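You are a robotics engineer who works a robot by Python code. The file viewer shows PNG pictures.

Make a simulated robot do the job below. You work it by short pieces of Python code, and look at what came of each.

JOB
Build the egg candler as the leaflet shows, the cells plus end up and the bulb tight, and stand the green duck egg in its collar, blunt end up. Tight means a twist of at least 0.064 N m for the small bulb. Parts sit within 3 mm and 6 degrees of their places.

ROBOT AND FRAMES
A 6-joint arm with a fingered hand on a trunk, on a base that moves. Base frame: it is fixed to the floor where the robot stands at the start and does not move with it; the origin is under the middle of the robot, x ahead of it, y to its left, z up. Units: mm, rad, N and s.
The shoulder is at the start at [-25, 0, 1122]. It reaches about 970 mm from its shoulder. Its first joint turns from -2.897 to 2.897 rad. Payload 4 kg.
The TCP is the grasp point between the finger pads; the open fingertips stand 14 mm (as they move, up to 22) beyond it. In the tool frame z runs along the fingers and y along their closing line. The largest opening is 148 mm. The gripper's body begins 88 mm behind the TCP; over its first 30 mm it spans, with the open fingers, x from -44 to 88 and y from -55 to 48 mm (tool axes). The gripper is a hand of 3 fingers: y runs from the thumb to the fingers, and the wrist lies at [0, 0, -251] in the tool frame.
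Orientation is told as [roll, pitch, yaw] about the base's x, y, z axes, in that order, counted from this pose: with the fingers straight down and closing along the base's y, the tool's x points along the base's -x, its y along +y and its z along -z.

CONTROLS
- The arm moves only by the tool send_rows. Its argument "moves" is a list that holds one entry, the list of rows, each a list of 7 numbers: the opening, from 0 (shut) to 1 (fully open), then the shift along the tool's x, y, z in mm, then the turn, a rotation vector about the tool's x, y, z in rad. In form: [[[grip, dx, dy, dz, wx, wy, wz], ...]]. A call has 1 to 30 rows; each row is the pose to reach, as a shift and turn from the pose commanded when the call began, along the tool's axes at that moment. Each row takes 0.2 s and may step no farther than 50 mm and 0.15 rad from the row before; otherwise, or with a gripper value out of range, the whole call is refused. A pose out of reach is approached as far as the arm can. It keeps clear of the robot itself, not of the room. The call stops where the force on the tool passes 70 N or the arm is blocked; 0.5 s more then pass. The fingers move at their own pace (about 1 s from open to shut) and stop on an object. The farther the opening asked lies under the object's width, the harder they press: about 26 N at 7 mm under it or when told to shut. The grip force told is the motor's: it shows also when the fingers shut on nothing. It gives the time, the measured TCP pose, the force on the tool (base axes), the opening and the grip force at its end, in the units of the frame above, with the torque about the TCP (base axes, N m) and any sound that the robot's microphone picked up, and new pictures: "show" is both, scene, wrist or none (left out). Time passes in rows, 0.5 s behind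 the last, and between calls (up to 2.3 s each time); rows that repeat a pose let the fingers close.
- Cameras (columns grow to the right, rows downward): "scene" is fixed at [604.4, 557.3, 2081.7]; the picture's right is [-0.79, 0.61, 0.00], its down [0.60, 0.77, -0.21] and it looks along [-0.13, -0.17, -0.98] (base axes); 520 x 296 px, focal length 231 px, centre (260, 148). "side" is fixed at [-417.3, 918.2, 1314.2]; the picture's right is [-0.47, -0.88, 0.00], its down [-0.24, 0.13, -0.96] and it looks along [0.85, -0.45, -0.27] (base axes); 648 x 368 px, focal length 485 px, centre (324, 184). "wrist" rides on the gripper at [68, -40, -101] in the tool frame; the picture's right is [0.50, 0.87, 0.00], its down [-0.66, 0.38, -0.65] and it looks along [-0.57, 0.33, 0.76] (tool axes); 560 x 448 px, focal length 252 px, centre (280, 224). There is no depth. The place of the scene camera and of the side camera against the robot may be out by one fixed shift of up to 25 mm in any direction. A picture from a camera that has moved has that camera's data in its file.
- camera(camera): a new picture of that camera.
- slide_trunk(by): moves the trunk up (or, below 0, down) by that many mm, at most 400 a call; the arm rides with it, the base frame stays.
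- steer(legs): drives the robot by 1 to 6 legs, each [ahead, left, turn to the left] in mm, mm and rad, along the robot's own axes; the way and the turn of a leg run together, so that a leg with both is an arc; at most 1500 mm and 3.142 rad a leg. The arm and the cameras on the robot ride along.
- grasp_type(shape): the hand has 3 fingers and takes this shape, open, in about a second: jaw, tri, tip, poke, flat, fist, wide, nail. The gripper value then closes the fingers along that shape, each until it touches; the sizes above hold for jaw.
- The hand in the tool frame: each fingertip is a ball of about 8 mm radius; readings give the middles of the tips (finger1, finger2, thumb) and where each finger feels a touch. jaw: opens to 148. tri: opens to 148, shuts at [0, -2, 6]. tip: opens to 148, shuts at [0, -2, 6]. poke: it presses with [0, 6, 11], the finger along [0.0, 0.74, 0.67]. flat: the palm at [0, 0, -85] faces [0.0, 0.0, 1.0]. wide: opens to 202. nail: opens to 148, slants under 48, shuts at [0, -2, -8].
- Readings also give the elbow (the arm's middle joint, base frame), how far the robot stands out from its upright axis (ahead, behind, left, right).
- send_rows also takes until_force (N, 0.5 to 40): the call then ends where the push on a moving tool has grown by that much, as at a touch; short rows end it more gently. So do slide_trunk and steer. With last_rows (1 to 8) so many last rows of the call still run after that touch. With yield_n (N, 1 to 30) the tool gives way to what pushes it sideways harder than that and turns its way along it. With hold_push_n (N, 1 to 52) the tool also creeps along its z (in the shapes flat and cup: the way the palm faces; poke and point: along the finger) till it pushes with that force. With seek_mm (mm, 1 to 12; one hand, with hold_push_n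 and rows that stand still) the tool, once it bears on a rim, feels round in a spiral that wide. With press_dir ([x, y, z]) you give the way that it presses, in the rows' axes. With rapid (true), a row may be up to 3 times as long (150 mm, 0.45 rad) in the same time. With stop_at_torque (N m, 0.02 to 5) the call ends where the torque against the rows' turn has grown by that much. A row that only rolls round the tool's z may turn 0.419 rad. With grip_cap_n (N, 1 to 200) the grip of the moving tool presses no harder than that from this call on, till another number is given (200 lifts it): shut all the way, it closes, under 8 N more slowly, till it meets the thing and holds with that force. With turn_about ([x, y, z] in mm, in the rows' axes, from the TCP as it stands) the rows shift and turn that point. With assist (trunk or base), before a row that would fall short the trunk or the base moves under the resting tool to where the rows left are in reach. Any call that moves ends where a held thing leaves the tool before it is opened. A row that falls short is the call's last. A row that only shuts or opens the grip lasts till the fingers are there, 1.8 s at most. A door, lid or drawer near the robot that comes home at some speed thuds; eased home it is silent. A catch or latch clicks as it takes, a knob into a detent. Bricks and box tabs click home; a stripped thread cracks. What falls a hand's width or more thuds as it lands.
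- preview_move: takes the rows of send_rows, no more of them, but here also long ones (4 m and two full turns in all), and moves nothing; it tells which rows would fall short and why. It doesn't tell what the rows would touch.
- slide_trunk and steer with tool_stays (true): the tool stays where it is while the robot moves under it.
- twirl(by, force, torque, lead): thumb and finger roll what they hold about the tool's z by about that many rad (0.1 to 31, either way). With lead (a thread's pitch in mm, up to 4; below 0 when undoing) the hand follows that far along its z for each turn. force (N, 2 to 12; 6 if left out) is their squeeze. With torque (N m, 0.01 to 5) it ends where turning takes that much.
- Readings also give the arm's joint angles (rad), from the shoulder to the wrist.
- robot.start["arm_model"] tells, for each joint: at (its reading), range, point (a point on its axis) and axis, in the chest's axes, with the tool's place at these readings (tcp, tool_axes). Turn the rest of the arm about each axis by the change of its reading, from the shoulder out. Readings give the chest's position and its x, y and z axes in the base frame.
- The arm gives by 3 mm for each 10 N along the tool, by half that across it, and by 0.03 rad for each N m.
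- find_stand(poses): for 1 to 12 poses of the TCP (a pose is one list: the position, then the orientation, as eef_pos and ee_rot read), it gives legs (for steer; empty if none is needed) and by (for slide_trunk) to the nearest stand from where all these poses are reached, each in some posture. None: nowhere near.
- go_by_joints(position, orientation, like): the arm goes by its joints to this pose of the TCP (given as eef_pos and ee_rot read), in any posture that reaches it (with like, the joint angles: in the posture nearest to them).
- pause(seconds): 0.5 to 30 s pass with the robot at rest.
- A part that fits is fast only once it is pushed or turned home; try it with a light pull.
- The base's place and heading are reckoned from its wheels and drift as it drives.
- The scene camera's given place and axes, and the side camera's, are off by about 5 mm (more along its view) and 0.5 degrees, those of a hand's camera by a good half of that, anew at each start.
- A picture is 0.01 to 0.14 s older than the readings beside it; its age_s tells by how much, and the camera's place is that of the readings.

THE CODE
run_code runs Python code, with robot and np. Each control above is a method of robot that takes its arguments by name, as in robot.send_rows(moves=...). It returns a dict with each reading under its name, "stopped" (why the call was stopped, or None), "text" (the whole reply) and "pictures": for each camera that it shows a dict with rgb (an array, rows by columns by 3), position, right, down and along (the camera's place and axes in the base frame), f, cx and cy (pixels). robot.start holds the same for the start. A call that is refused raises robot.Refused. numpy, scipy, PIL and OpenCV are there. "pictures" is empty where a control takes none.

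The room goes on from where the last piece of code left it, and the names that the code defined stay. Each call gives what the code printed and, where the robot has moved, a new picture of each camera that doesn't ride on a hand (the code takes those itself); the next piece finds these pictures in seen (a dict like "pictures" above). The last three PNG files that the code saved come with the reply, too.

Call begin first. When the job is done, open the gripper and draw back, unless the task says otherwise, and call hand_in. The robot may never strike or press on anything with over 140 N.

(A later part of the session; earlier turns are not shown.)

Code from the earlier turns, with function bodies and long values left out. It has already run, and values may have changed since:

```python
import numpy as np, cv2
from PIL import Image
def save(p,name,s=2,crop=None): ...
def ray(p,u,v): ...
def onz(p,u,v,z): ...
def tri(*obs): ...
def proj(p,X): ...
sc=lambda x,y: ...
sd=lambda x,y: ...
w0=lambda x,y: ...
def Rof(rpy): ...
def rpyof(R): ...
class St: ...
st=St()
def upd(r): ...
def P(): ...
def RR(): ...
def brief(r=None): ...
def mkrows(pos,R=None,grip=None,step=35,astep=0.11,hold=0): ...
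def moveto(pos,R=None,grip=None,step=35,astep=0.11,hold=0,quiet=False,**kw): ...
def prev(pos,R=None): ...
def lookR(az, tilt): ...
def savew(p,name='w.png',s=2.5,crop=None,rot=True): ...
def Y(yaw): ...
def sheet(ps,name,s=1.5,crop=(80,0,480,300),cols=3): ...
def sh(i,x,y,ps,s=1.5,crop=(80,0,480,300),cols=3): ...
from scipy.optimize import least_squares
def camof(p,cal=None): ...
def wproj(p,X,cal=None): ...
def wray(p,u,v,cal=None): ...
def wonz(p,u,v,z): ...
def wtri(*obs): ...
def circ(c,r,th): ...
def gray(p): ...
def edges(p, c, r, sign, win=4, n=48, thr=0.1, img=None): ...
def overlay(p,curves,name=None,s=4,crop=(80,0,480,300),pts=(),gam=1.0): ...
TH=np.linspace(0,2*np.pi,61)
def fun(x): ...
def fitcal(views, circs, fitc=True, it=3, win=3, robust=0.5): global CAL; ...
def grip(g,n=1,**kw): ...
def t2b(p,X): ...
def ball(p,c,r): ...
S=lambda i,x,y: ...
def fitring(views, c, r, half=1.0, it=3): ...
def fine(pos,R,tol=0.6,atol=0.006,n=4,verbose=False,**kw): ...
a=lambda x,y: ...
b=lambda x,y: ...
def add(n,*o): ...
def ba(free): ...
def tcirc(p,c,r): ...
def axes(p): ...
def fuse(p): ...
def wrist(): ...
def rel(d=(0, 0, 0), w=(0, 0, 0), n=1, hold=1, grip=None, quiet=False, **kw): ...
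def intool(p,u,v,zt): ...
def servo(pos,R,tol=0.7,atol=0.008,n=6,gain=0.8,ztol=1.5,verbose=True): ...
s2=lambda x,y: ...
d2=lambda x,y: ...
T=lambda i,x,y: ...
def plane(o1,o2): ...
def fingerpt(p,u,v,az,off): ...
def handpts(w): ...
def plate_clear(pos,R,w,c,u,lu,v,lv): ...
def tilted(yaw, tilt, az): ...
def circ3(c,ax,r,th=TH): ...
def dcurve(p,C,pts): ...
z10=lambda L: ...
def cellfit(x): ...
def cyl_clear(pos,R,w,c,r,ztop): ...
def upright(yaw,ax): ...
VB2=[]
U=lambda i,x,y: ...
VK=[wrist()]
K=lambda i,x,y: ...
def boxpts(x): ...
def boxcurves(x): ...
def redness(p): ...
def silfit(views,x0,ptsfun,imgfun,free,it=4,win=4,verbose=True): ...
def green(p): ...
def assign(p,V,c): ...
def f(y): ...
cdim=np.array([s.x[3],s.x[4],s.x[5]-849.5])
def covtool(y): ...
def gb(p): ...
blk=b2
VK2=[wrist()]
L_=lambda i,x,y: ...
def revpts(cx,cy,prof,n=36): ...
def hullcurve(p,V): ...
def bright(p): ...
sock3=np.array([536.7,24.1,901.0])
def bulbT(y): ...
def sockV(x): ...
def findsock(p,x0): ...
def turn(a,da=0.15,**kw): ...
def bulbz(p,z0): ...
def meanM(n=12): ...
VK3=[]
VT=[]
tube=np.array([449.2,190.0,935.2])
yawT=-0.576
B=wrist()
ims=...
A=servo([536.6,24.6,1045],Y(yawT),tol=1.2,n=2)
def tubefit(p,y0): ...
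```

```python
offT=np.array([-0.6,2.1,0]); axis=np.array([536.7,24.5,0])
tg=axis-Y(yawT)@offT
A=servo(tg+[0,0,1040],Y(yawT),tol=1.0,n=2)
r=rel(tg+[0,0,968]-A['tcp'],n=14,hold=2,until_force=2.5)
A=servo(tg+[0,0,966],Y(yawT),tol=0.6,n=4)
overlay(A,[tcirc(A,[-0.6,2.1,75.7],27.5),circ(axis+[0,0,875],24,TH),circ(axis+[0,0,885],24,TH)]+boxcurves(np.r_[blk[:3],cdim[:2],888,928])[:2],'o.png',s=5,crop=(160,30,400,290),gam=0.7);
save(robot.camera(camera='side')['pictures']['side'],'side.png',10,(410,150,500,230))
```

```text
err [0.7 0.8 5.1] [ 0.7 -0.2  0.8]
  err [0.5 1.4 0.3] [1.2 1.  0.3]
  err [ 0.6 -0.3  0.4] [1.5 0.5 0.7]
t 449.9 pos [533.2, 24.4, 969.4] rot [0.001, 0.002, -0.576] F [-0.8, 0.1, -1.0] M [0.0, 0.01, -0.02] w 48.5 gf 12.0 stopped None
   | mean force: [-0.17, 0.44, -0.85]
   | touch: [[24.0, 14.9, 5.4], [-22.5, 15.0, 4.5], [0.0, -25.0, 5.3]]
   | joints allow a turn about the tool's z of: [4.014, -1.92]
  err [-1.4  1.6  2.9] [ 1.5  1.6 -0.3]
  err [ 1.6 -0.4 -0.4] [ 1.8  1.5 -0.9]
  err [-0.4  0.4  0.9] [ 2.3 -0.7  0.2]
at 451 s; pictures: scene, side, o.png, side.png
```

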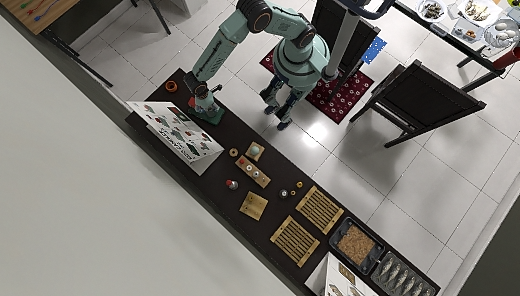

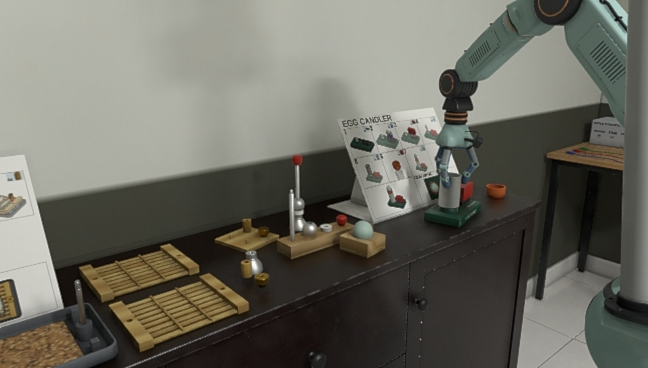

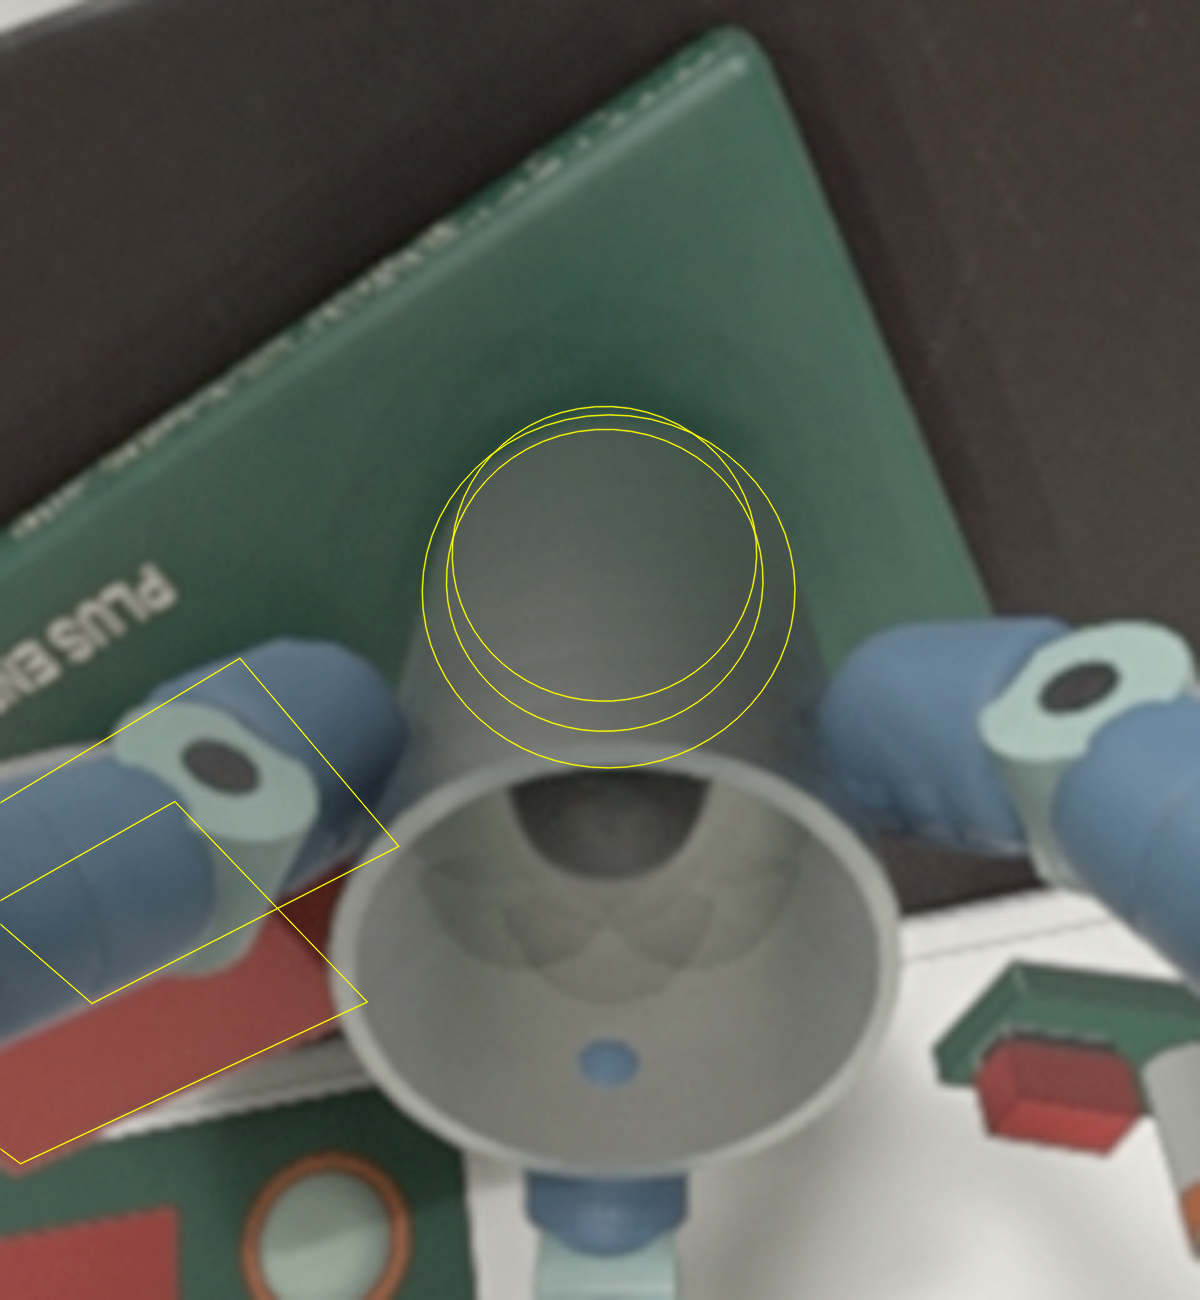

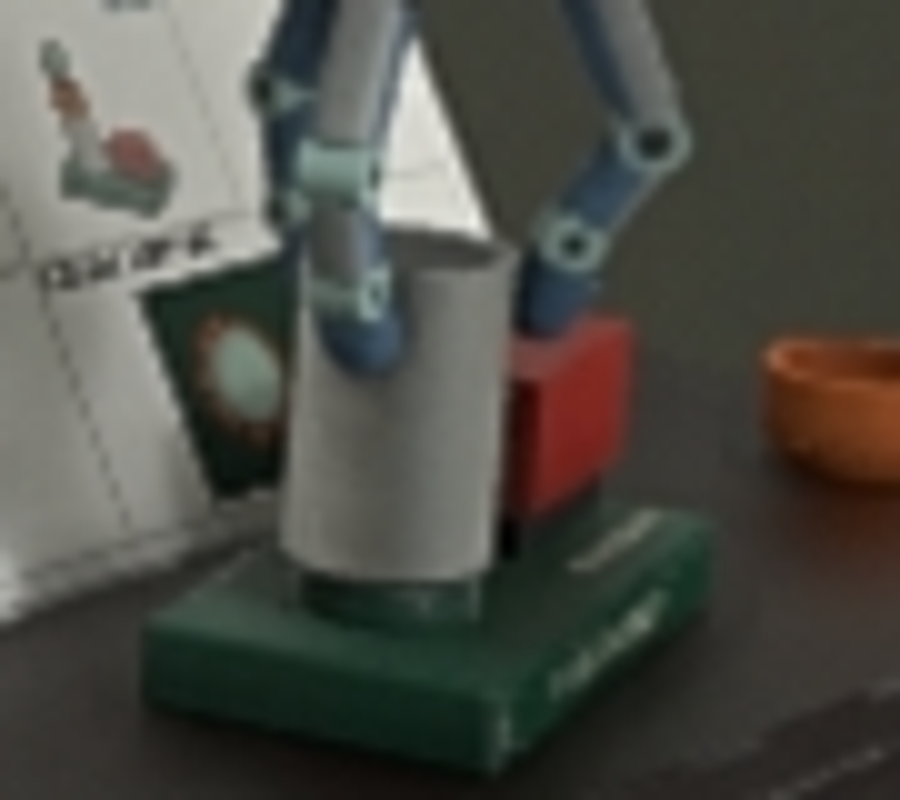

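```python
r=rel([0.2,-0.2,-20],n=18,hold=2,until_force=3)
A=wrist();print(A['tcp'])
save(robot.camera(camera='side')['pictures']['side'],'side.png',10,(410,150,500,230))
```

```text
t 455.3 pos [535.3, 23.5, 950.1] rot [0.001, -0.001, -0.575] F [1.0, -0.2, -0.1] M [-0.07, -0.01, -0.01] w 48.9 gf 12.1 stopped stopped in row 18: the force on the tool changed by as much as was asked; the commanded pose now lies on the row's line, as far along as the tool got
   | touch: [[23.1, 16.7, 5.2], [-23.9, 14.3, 4.8], [-0.2, -23.6, 5.1]]
   | joints allow a turn about the tool's z of: [4.014, -1.92]
   | stopped in row 18: the force on the tool changed by as much as was asked; the commanded pose now lies on the row's line, as far along as the tool got
[535.3  23.1 950.5]
at 455 s; pictures: scene, side, side.png
```

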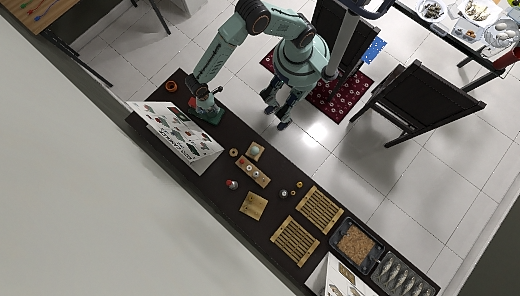

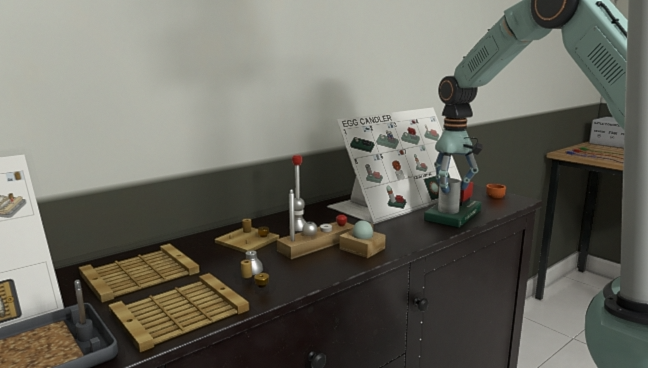

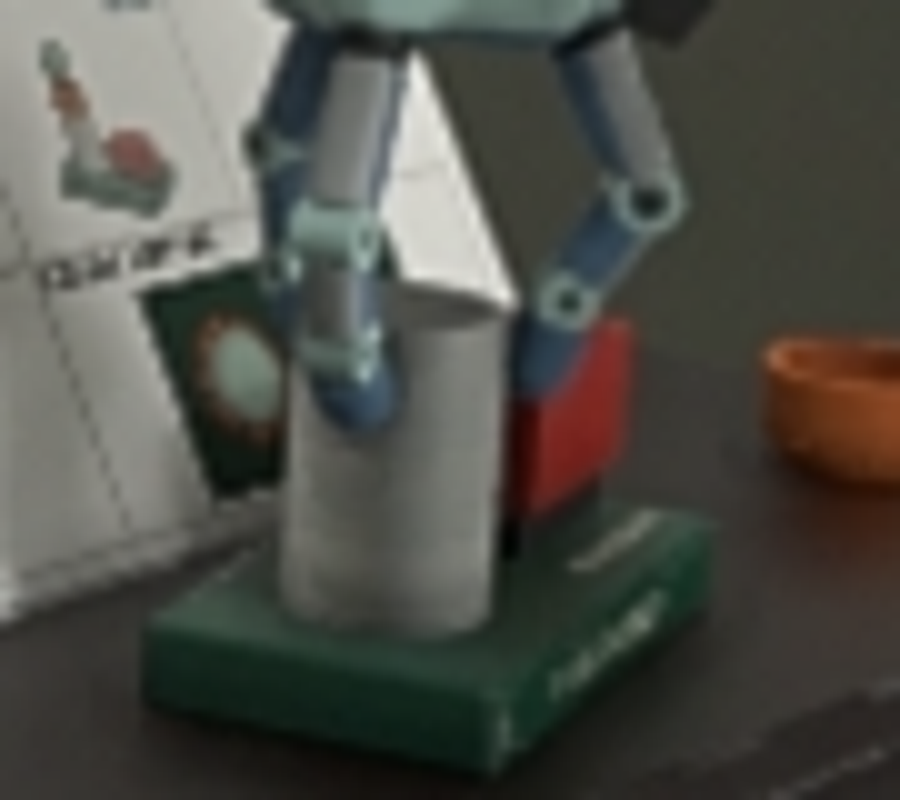

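```python
r=rel(n=8,hold=0,hold_push_n=8)
rel([0,0,2.2],hold=1,quiet=True)
grip(0.0,n=2,grip_cap_n=5)
grip(0.52,n=2)
rel([0,0,60],n=5,hold=1,quiet=True)
VU=[]
for yaw in (-0.3,-1.6,-2.9):
    moveto([537,24,1035],Y(yaw),grip=0.9,hold=2,quiet=True); VU.append(wrist())
ttop=fitring(VU,[536.7,24.5,960.5],26.2,half=1.5);print(ttop)
VO=[]
moveto([570,-150,1040],Y(-2.9),quiet=True)
for yaw,pp in [(-2.9,[610,-245,985]),(-1.6,[610,-245,975]),(-0.3,[610,-245,975])]:
    moveto(pp,Y(yaw),hold=2,quiet=True); VO.append(wrist())
brief()
sheet(VU+VO,'sheet.png')
```

```text
t 457.1 pos [534.5, 23.8, 949.4] rot [0.002, -0.003, -0.575] F [-0.1, -0.3, 7.1] M [-0.02, -0.01, -0.01] w 49.7 gf 11.9 stopped None
   | mean force: [-0.32, -0.4, 6.28]
   | touch: [[23.5, 15.6, 5.1], [-23.3, 14.6, 4.6], [0.2, -23.8, 4.0]]
   | joints allow a turn about the tool's z of: [4.014, -1.92]
(array([536.3,  24.7, 961.3]), np.float64(24.7907611920869), np.float64(27.52948449876492), np.float64(0.4764268940123959))
t 477.3 pos [610.6, -246.3, 975.6] rot [0.003, 0.0, -0.298] F [0.2, -0.3, 0.0] M [0.01, 0.0, 0.02] w 133.2 gf 0.0 stopped None
   | mean force: [-0.05, 0.54, -0.31]
   | joints allow a turn about the tool's z of: [4.712, -1.222]
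at 477 s; pictures: scene, side, sheet.png
```

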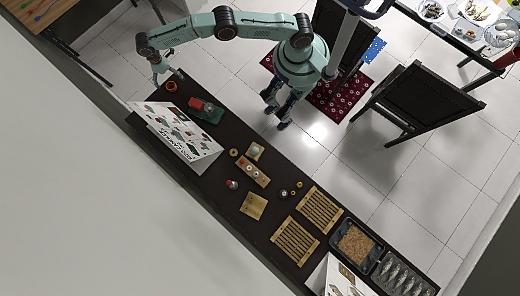

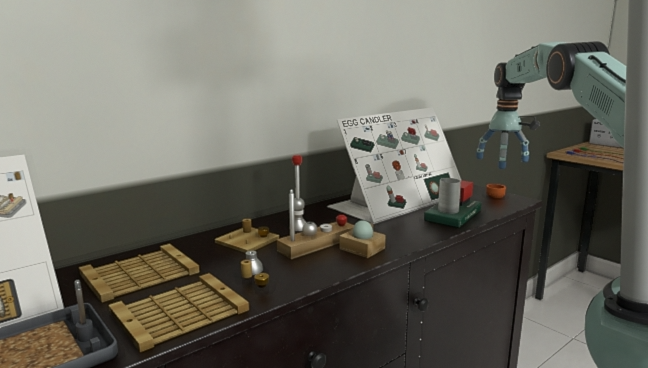

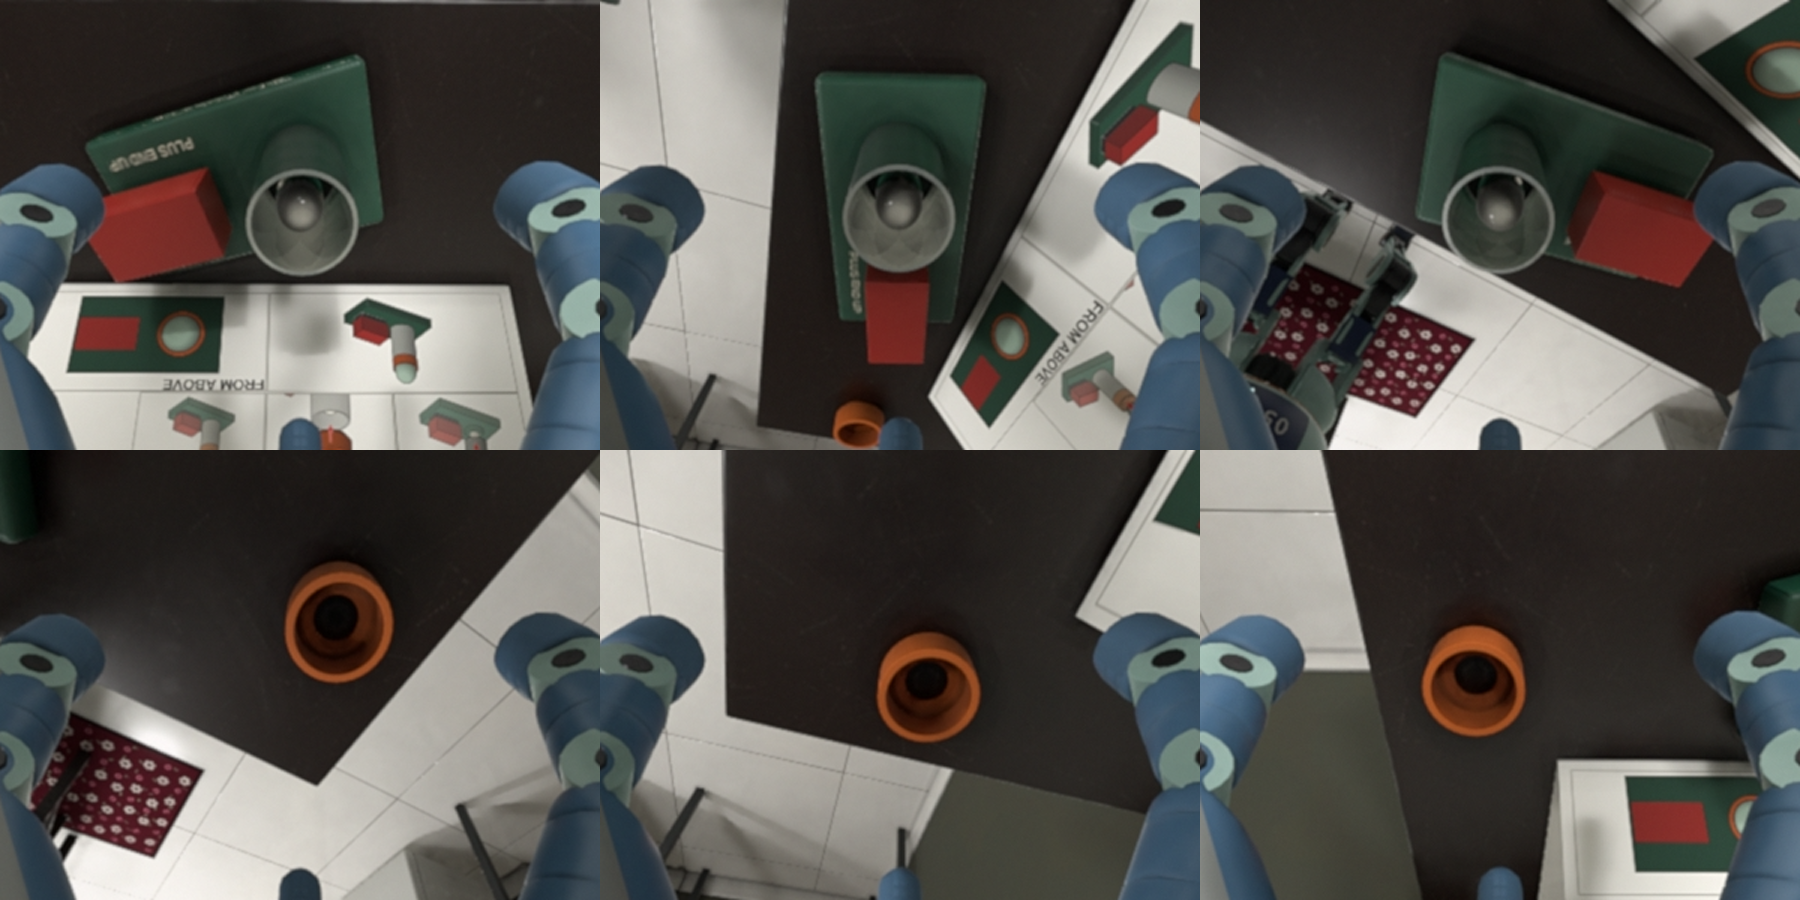

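```python
O=lambda i,x,y: sh(i,x,y,VU+VO)
cc0,e=wtri(O(3,338,628),O(4,929,695),O(5,1474,690));print(cc0,e)
col=fitring(VO,cc0,25,half=2.5);print(col)
colc=col[0]
ims=[]
for p in VO+[VB2[1],VK[2],VK2[0]]:
    q=wproj(p,colc-[0,0,10]).astype(int);c=(max(0,min(q[0]-50,460)),max(q[1]-50,0));c=(*c,c[0]+100,c[1]+100)
    ims.append(overlay(p,[circ(colc,col[2],TH),circ(np.r_[colc[:2],849.5],24,TH),circ(np.r_[colc[:2],859.5],col[2],TH)],s=6,crop=c,gam=0.7))
Image.fromarray(np.vstack([np.hstack(ims[:3]),np.hstack(ims[3:])])).save('o.png')
```

```text
[ 633.6 -255.3  876.9] [0.0, 0.1, 0.1]
(array([ 633.1, -255.6,  881.9]), np.float64(23.788961814773923), np.float64(28.85577716101048), np.float64(0.17727738389693626))
at 477 s; pictures: o.png
```

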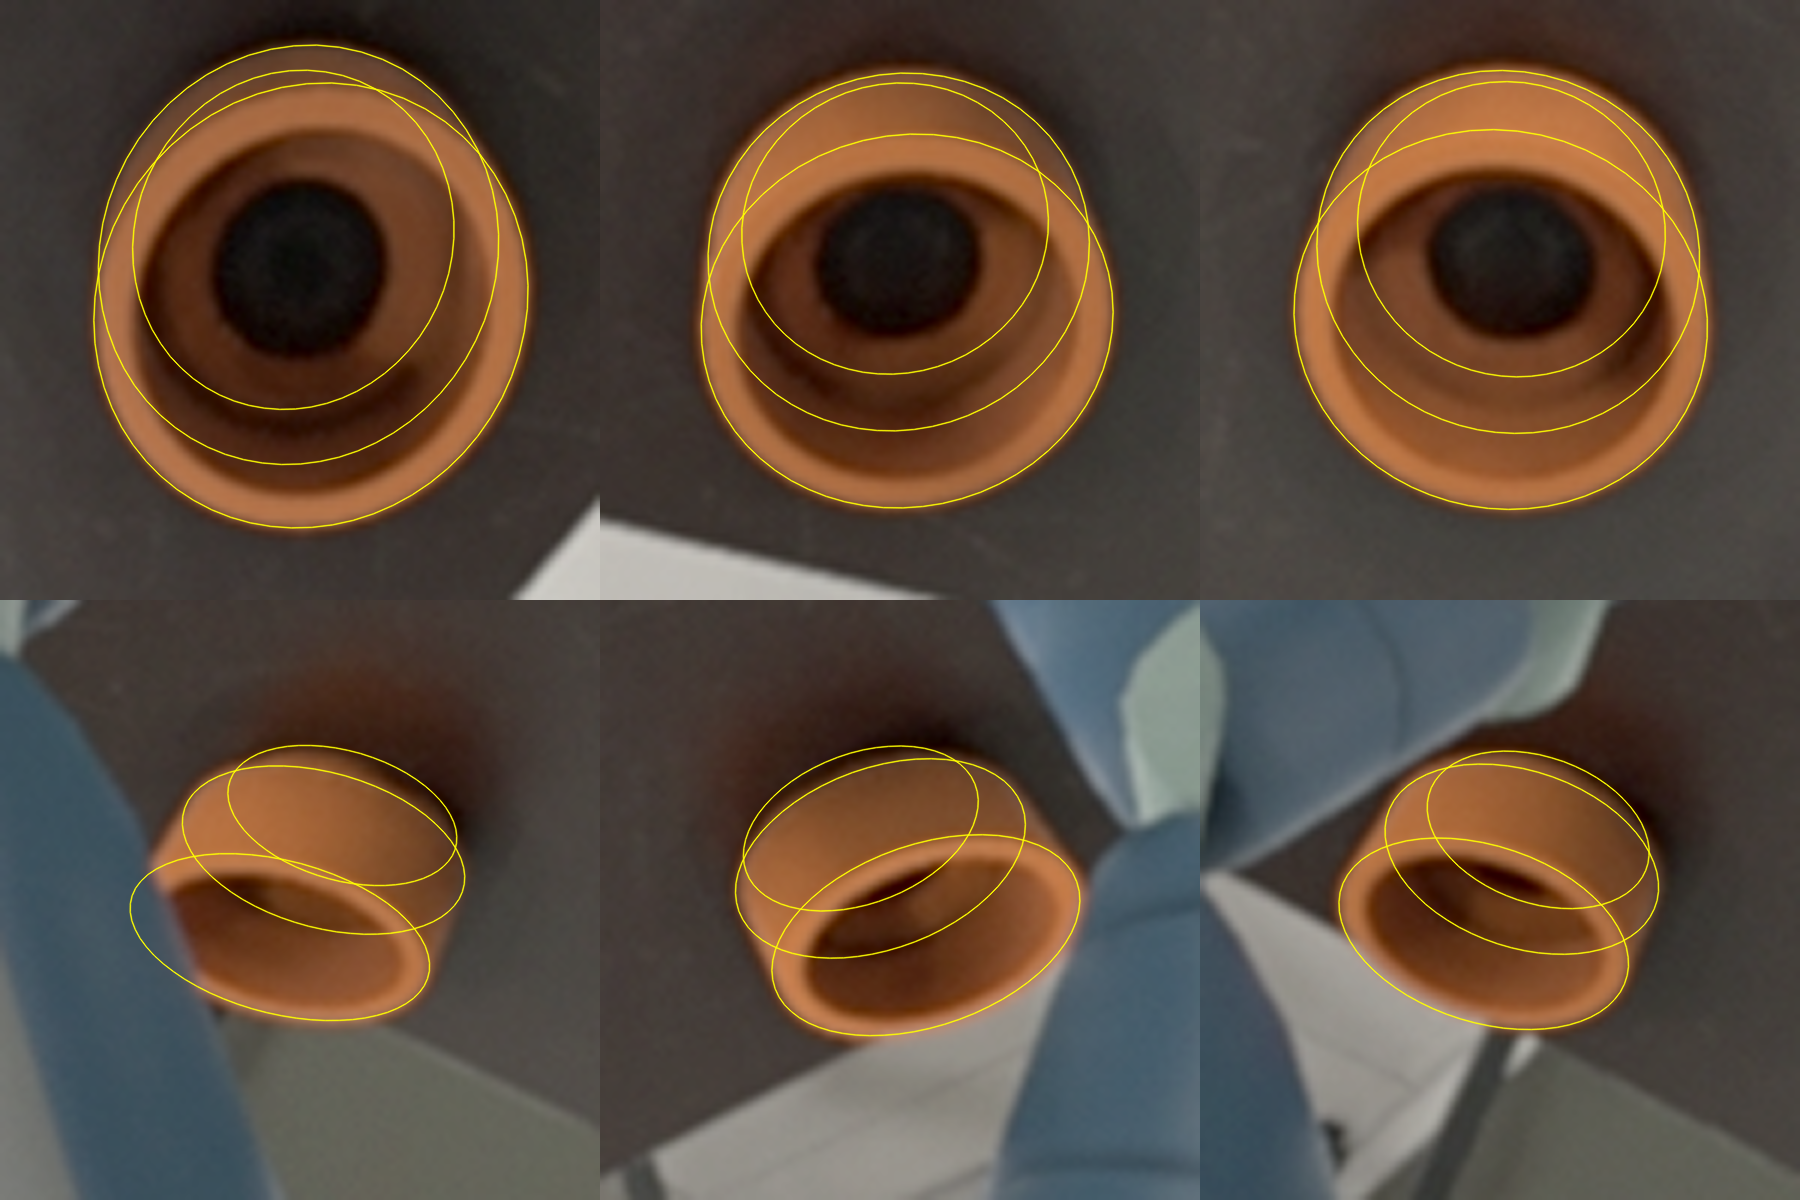

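```python
yawO=-0.576
prev(np.r_[colc[:2],877.5],Y(yawO))
moveto(np.r_[colc[:2],960],Y(yawO),grip=0.56,quiet=True)
A=servo(np.r_[colc[:2],915],Y(yawO),tol=1.0,n=3)
r=rel(np.r_[colc[:2],877.5]-A['tcp'],n=8,hold=2,until_force=2.5)
A=servo(np.r_[colc[:2],877.5],Y(yawO),tol=0.9,n=2)
grip(64/148,n=1,grip_cap_n=5)
r=grip(0.0,n=2,grip_cap_n=5); brief()
r=grip(0.0,n=3,grip_cap_n=12); brief()
B=wrist(); print(B['tcp'])
ims=[overlay(p,[circ(colc,28.9,TH),circ(np.r_[colc[:2],858],28.9,TH)],s=3.5,crop=(150,90,410,330),gam=0.7) for p in [A,B]]
Image.fromarray(np.hstack(ims)).save('o.png')
```

```text
every row is in reach
fingertips at the last pose, as now bent (base frame): [[600.0, -189.0, 872.0], [709.0, -259.0, 872.0], [594.0, -318.0, 873.0]]
  err [-0.5  0.6 44. ] [-1.1 -0.6  0.3]
  err [ 1.2 -0.9  1.1] [-1.7 -0.9  1.8]
  err [-0.5 -0.7  1. ] [-1.8 -0.4  2.3]
t 482.6 pos [635.8, -253.1, 877.2] rot [-0.001, -0.001, -0.573] F [1.4, -0.4, -0.3] M [-0.03, 0.0, 0.01] w 83.6 gf 0.1 stopped None
   | mean force: [0.14, 0.19, 0.3]
   | joints allow a turn about the tool's z of: [4.363, -1.571]
  err [ 2.4  1.7 -1. ] [-1.5  0.1  1.9]
  err [ 1.3 -0.5  0.4] [-1.3 -1.3  2.5]
  err [-0.4  0.4 -1.4] [-1.6 -1.5  2.7]
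t 486.6 pos [632.7, -254.8, 876.1] rot [-0.001, -0.001, -0.573] F [0.0, 0.2, -0.4] M [0.0, -0.01, -0.01] w 51.2 gf 5.1 stopped None
   | mean force: [0.18, 0.0, 0.17]
   | touch: [[23.5, 14.2, 5.8], [-24.2, 14.3, 5.7], [0.3, -26.8, 6.8]]
   | joints allow a turn about the tool's z of: [4.363, -1.571]
t 487.3 pos [632.7, -254.8, 876.0] rot [-0.001, -0.001, -0.573] F [-0.6, 0.5, 0.1] M [0.01, -0.01, -0.01] w 50.1 gf 11.7 stopped None
   | mean force: [0.08, 0.02, -0.01]
   | touch: [[23.8, 13.2, 5.7], [-23.8, 13.8, 6.3], [-0.1, -26.4, 5.9]]
   | joints allow a turn about the tool's z of: [4.363, -1.571]
[ 632.7 -255.1  876.2]
at 487 s; pictures: scene, side, o.png
```

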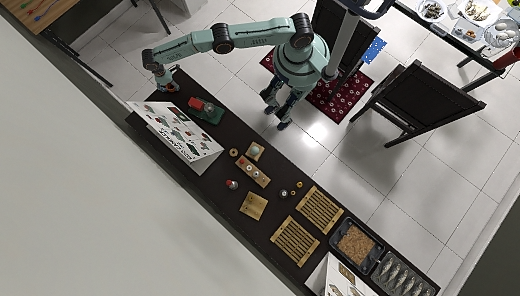

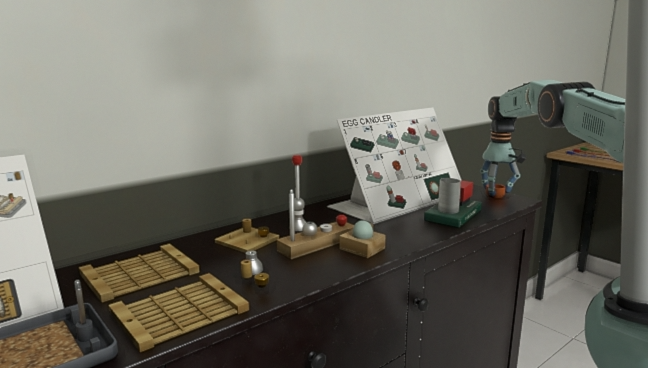

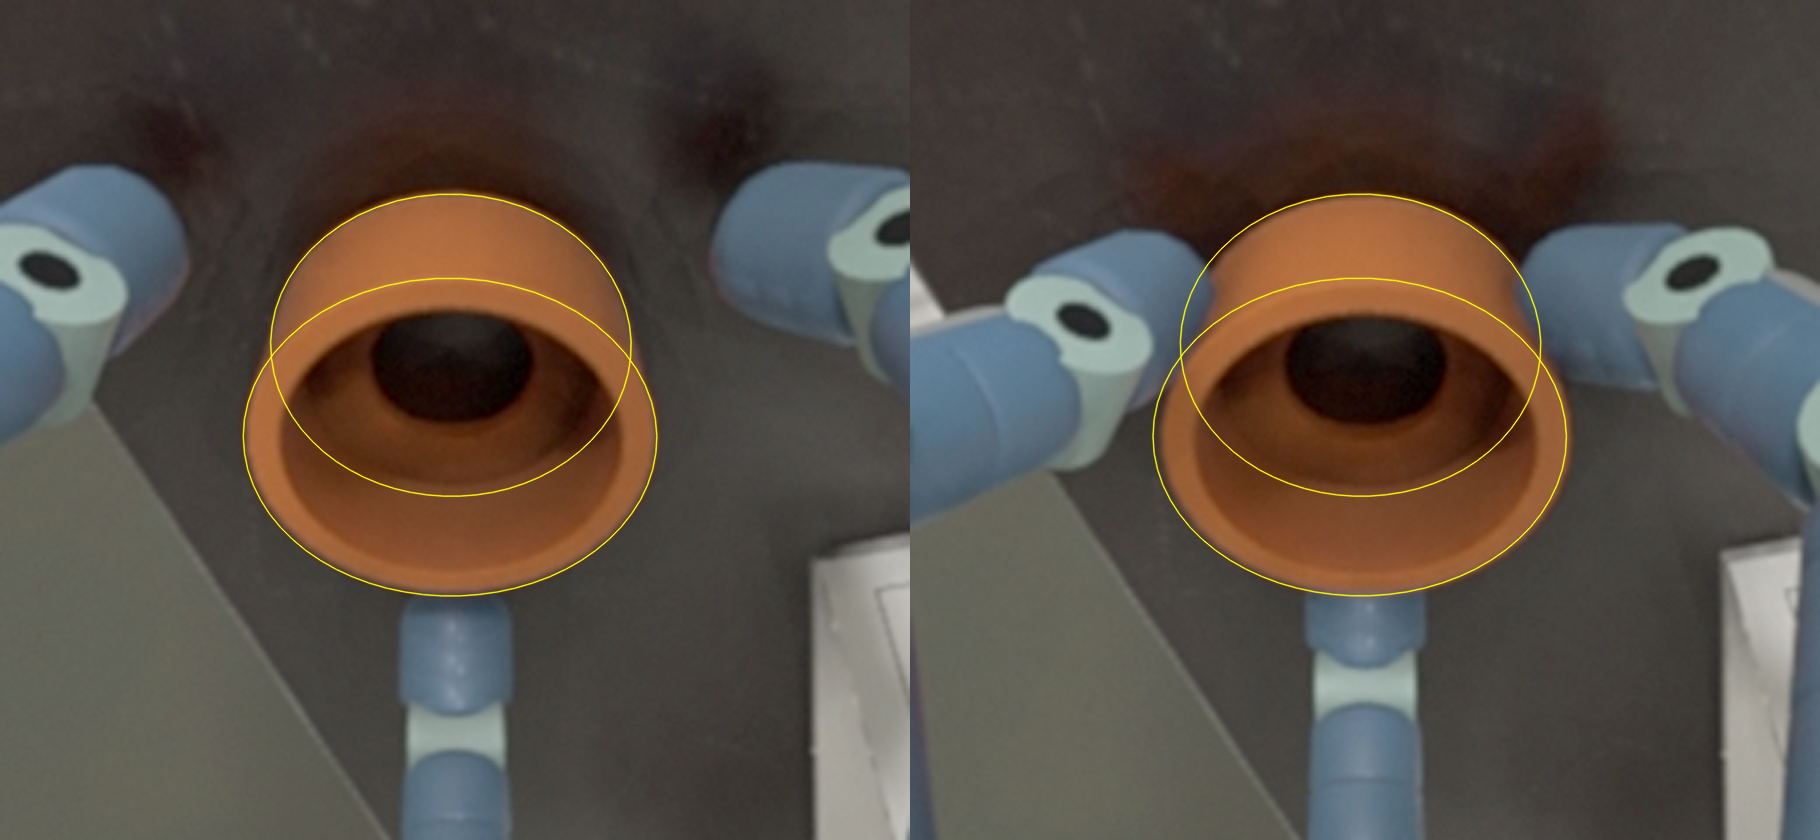

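```python
rel([0,0,30],n=5,hold=0,quiet=True)
moveto([600,-230,1030],Y(yawO),step=30,quiet=True)
axis=np.array([536.4,24.6,0])
moveto(axis+[0,0,1030],Y(yawO),step=30,quiet=True)
A=servo(axis+[0,0,1015],Y(yawO),tol=1.0,n=3); brief()
def ringT(p,c0,zt,r,sign,img=None):
    # centre (tool frame) of a held ring at a known tool height
    c=np.array(c0,float)
    for _ in range(3):
        e=edges(p,t2b(p,[c[0],c[1],zt]),r,sign,win=3,img=img)
        q=np.array([intool(p,u,v,zt) for u,v in e[:,1:3]])
        s=least_squares(lambda x:np.hypot(q[:,0]-x[0],q[:,1]-x[1])-x[2],[*c,r],loss='soft_l1',f_scale=0.2);c=s.x[:2]
    return s.x
np.set_printoptions(precision=2)
print(ringT(A,[0,0],-5.7,23.8,1),ringT(B,[0,0],-5.7,23.8,1))
offO=ringT(A,[0,0],-5.7,23.8,1)
overlay(A,[tcirc(A,[offO[0],offO[1],-5.7],23.8),tcirc(A,[offO[0],offO[1],18],28.9),circ(axis+[0,0,961.3],27.5,TH),circ(axis+[0,0,961.3],24.8,TH)],'o.png',s=5,crop=(160,50,400,290),gam=0.7);
save(robot.camera(camera='side')['pictures']['side'],'side.png',10,(410,140,500,220))
```

```text
err [ 0.5 -0.8 15.4] [-0.4  2.7 -7.8]
  err [0.2 0.8 0.3] [1.2 2.  1.6]
t 493.4 pos [536.5, 26.3, 1015.5] rot [0.001, 0.001, -0.574] F [-0.2, -0.3, -0.8] M [0.02, 0.02, -0.02] w 50.0 gf 12.5 stopped None
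   | mean force: [0.4, -0.23, -0.25]
   | touch: [[23.7, 14.1, 6.0], [-24.5, 13.7, 6.2], [0.4, -26.2, 5.3]]
   | joints allow a turn about the tool's z of: [4.014, -1.92]
[ 0.07  0.28 23.82] [-0.05  0.45 23.84]
at 493 s; pictures: scene, side, o.png, side.png
```

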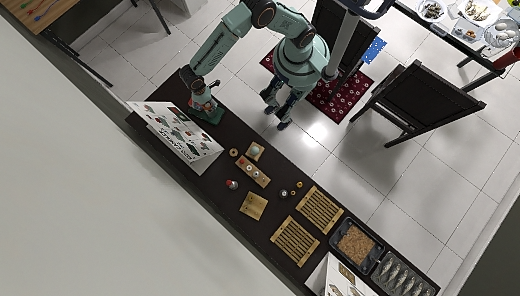

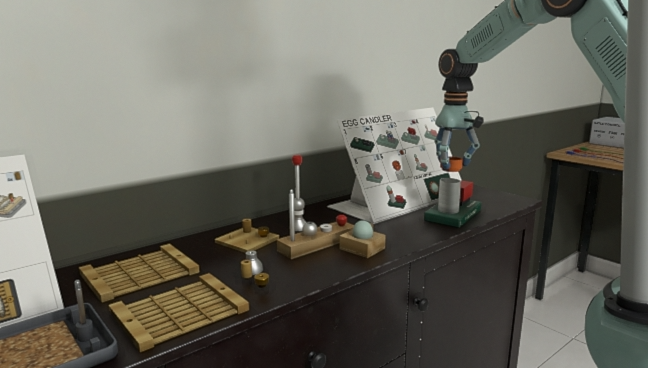

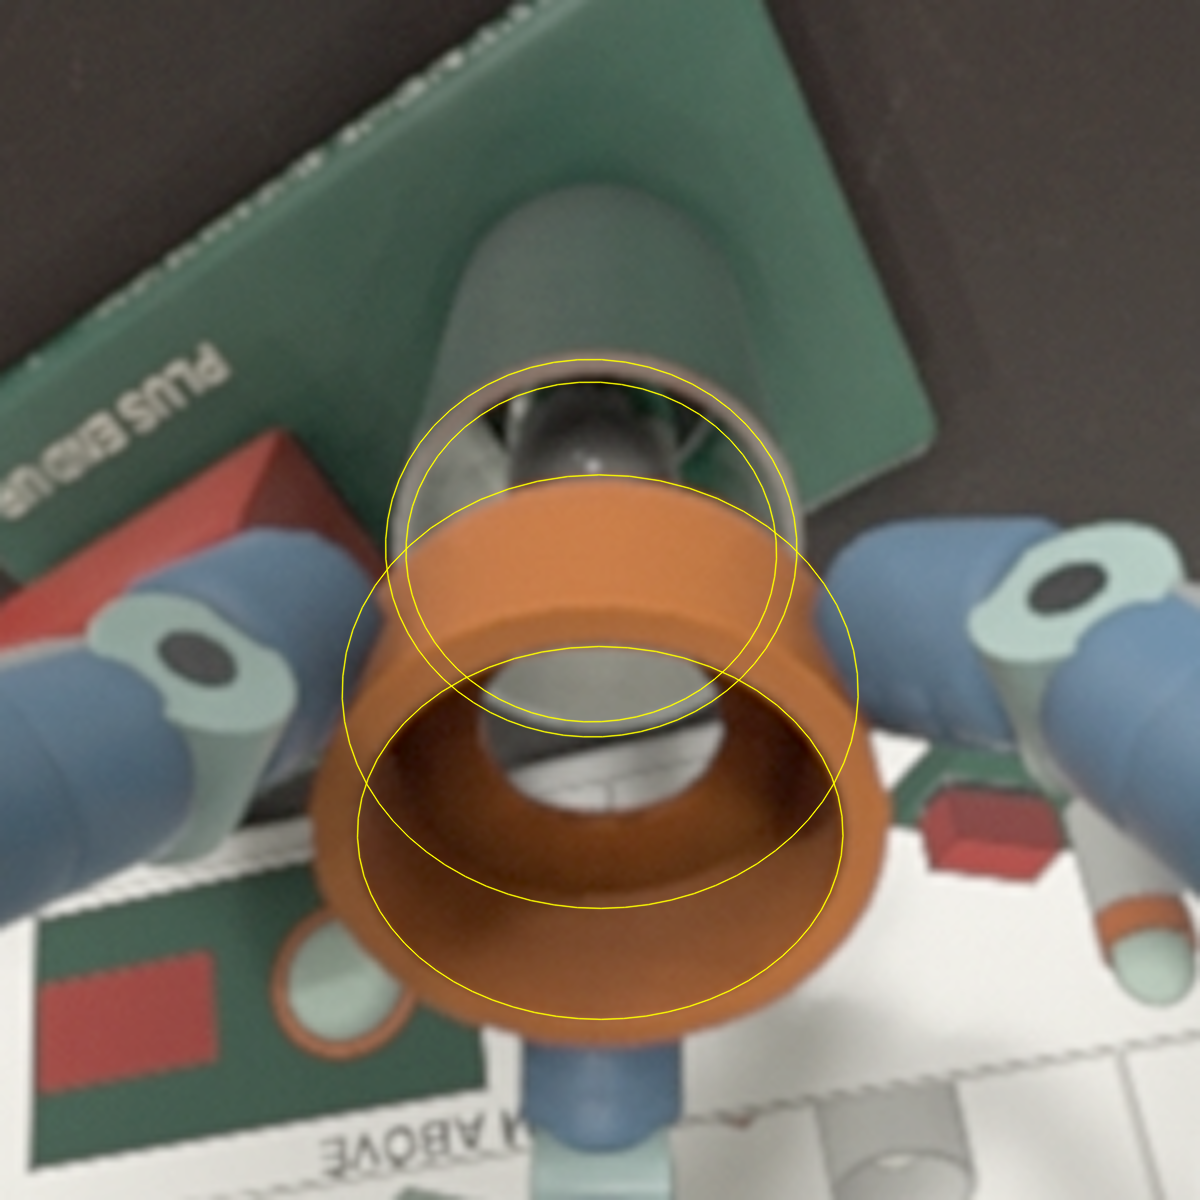

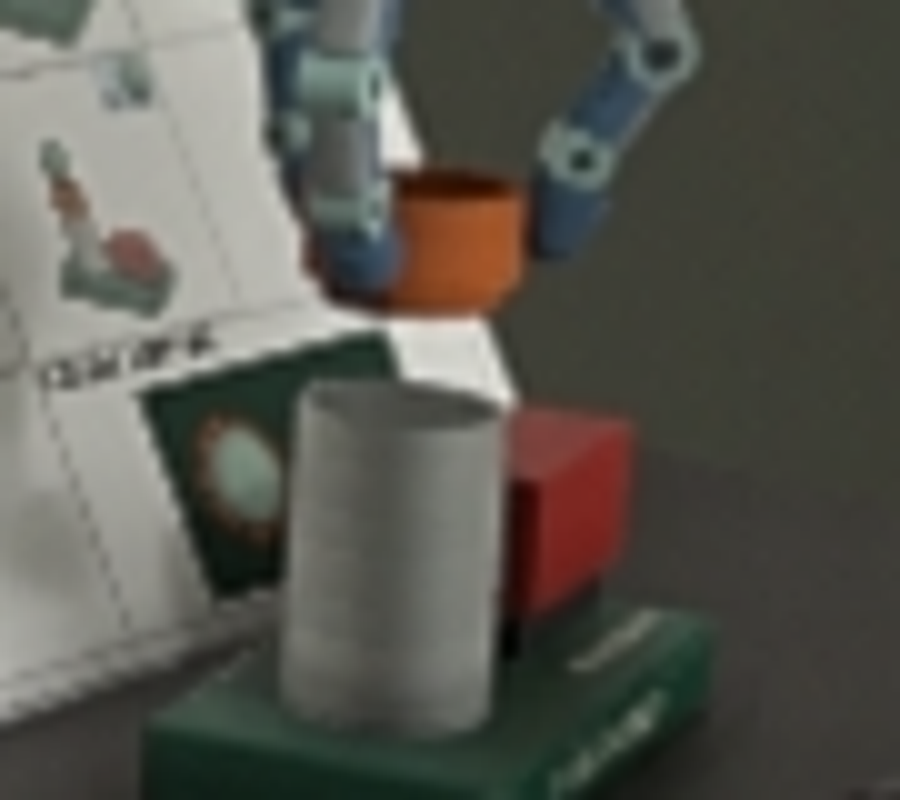

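```python
np.set_printoptions(precision=1)
tg=axis-Y(yawO)@np.r_[offO[:2],0]+[-0.2,0.2,0]
A=servo(tg+[0,0,992],Y(yawO),tol=0.6,n=5)
r=rel([0,0,-18],n=18,hold=2,until_force=2.5)
B=wrist();print(B['tcp'])
ims=[overlay(p,[circ(axis+[0,0,961.3],27.5,TH),circ(axis+[0,0,875],27.5,TH)],s=3.5,crop=(150,60,410,300),gam=0.7) for p in [A,B]]
Image.fromarray(np.hstack(ims)).save('o.png')
save(robot.camera(camera='side')['pictures']['side'],'side.png',10,(410,145,500,225))
```

```text
err [ 0.5  0.9 23.3] [1.2 2.  1.6]
  err [ 0.2 -1.1  0.8] [1.1 2.8 2.2]
  err [-0.1  0.1  0.6] [0.3 0.9 2. ]
t 498.3 pos [535.7, 26.3, 978.0] rot [0.001, 0.001, -0.574] F [-0.4, 0.1, 1.5] M [-0.02, -0.05, 0.0] w 49.7 gf 11.9 stopped stopped in row 14: the force on the tool changed by as much as was asked; the commanded pose now lies on the row's line, as far along as the tool got
   | touch: [[22.7, 14.6, 6.8], [-24.7, 14.1, 5.9], [0.2, -26.9, 6.4]]
   | joints allow a turn about the tool's z of: [4.014, -1.92]
   | stopped in row 14: the force on the tool changed by as much as was asked; the commanded pose now lies on the row's line, as far along as the tool got
[535.7  26.  978.4]
at 498 s; pictures: scene, side, o.png, side.png
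```

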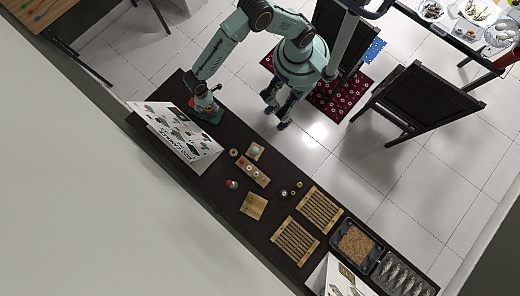

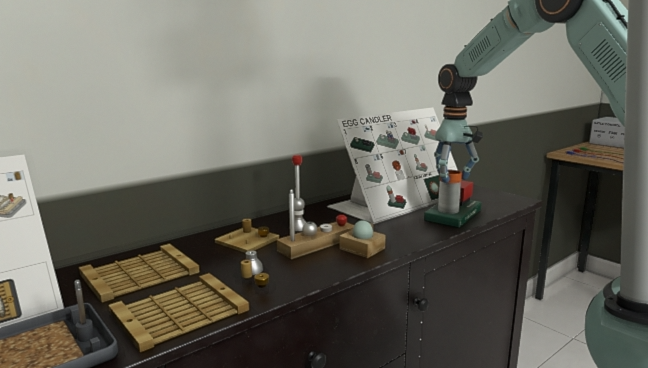

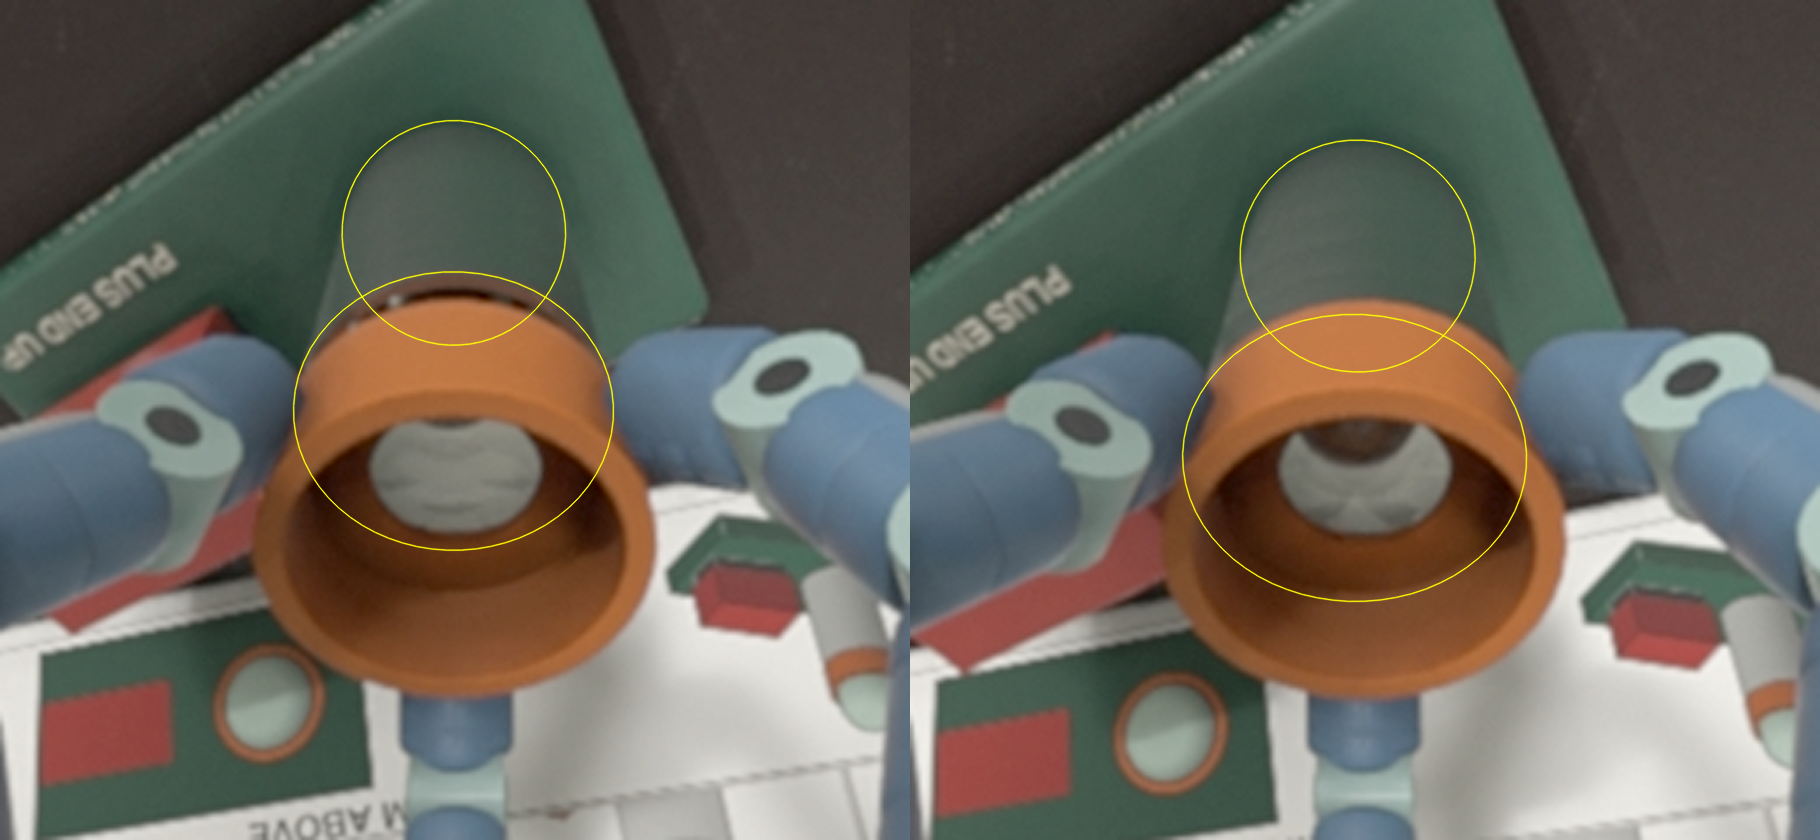

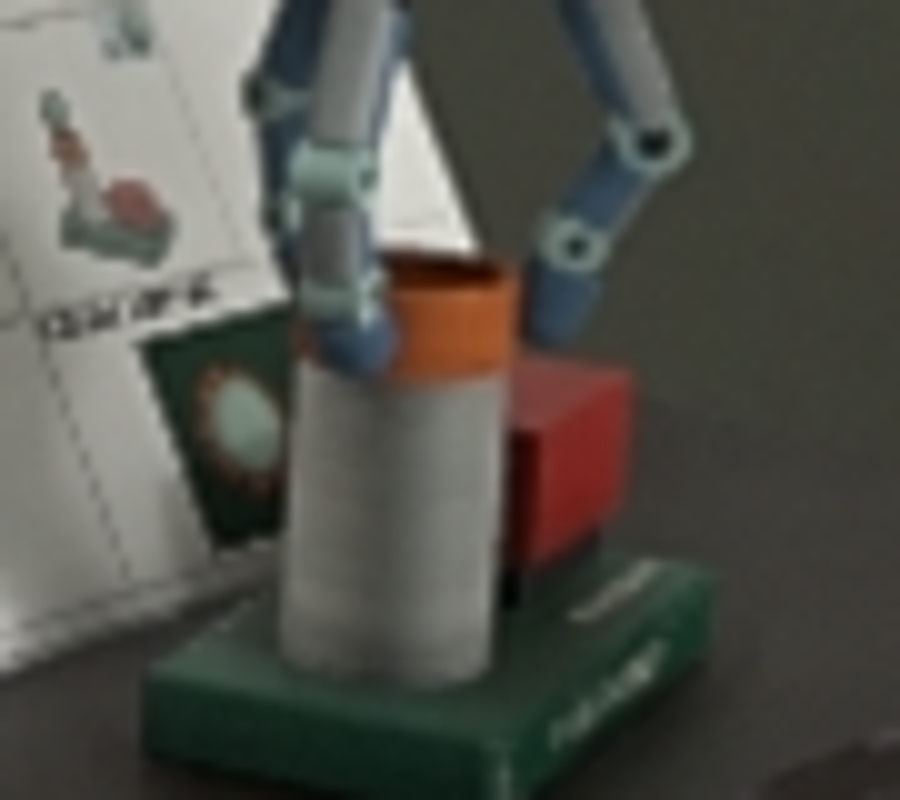

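```python
r=rel(n=8,hold=0,hold_push_n=7)
rel([0.3,-0.4,2.0],hold=1,quiet=True)
grip(0.0,n=2,grip_cap_n=5)
grip(0.54,n=2)
rel([0,0,50],n=5,hold=1,quiet=True)
VU2=[]
for yaw in (-2.9,-1.6,-0.3):
    moveto([537,24,1050],Y(yaw),grip=0.9,hold=2,quiet=True); VU2.append(wrist())
ctop=fitring(VU2,[536.4,24.8,984],26.3,half=2.5);print(ctop)
VE=[]
moveto([470,270,1050],Y(-0.3),grip=1.0,quiet=True)
for yaw,pp in [(0.5,[470,335,985]),(-0.9,[470,335,985]),(-2.3,[465,335,985])]:
    moveto(pp,Y(yaw),hold=2,quiet=True); VE.append(wrist())
brief()
sheet(VU2+VE,'sheet.png')
```

```text
t 500.0 pos [535.7, 26.3, 977.5] rot [0.001, 0.0, -0.574] F [0.9, 0.2, 6.8] M [0.03, -0.01, -0.05] w 50.1 gf 12.5 stopped None
   | mean force: [-0.1, -0.27, 5.98]
   | touch: [[23.7, 14.1, 5.8], [-23.2, 14.0, 4.8], [0.3, -26.6, 6.4]]
   | joints allow a turn about the tool's z of: [4.014, -1.92]
(array([535.8,  25.9, 986.1]), np.float64(23.726154158591175), np.float64(28.55101609431302), np.float64(0.2725736032824687))
t 525.2 pos [464.3, 333.9, 986.6] rot [0.001, 0.003, -2.302] F [0.3, 0.4, 0.4] M [0.0, 0.0, 0.0] w 147.6 gf 0.0 stopped None
   | mean force: [0.45, -0.02, 0.06]
   | joints allow a turn about the tool's z of: [1.571, -4.363]
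at 525 s; pictures: scene, side, sheet.png
```

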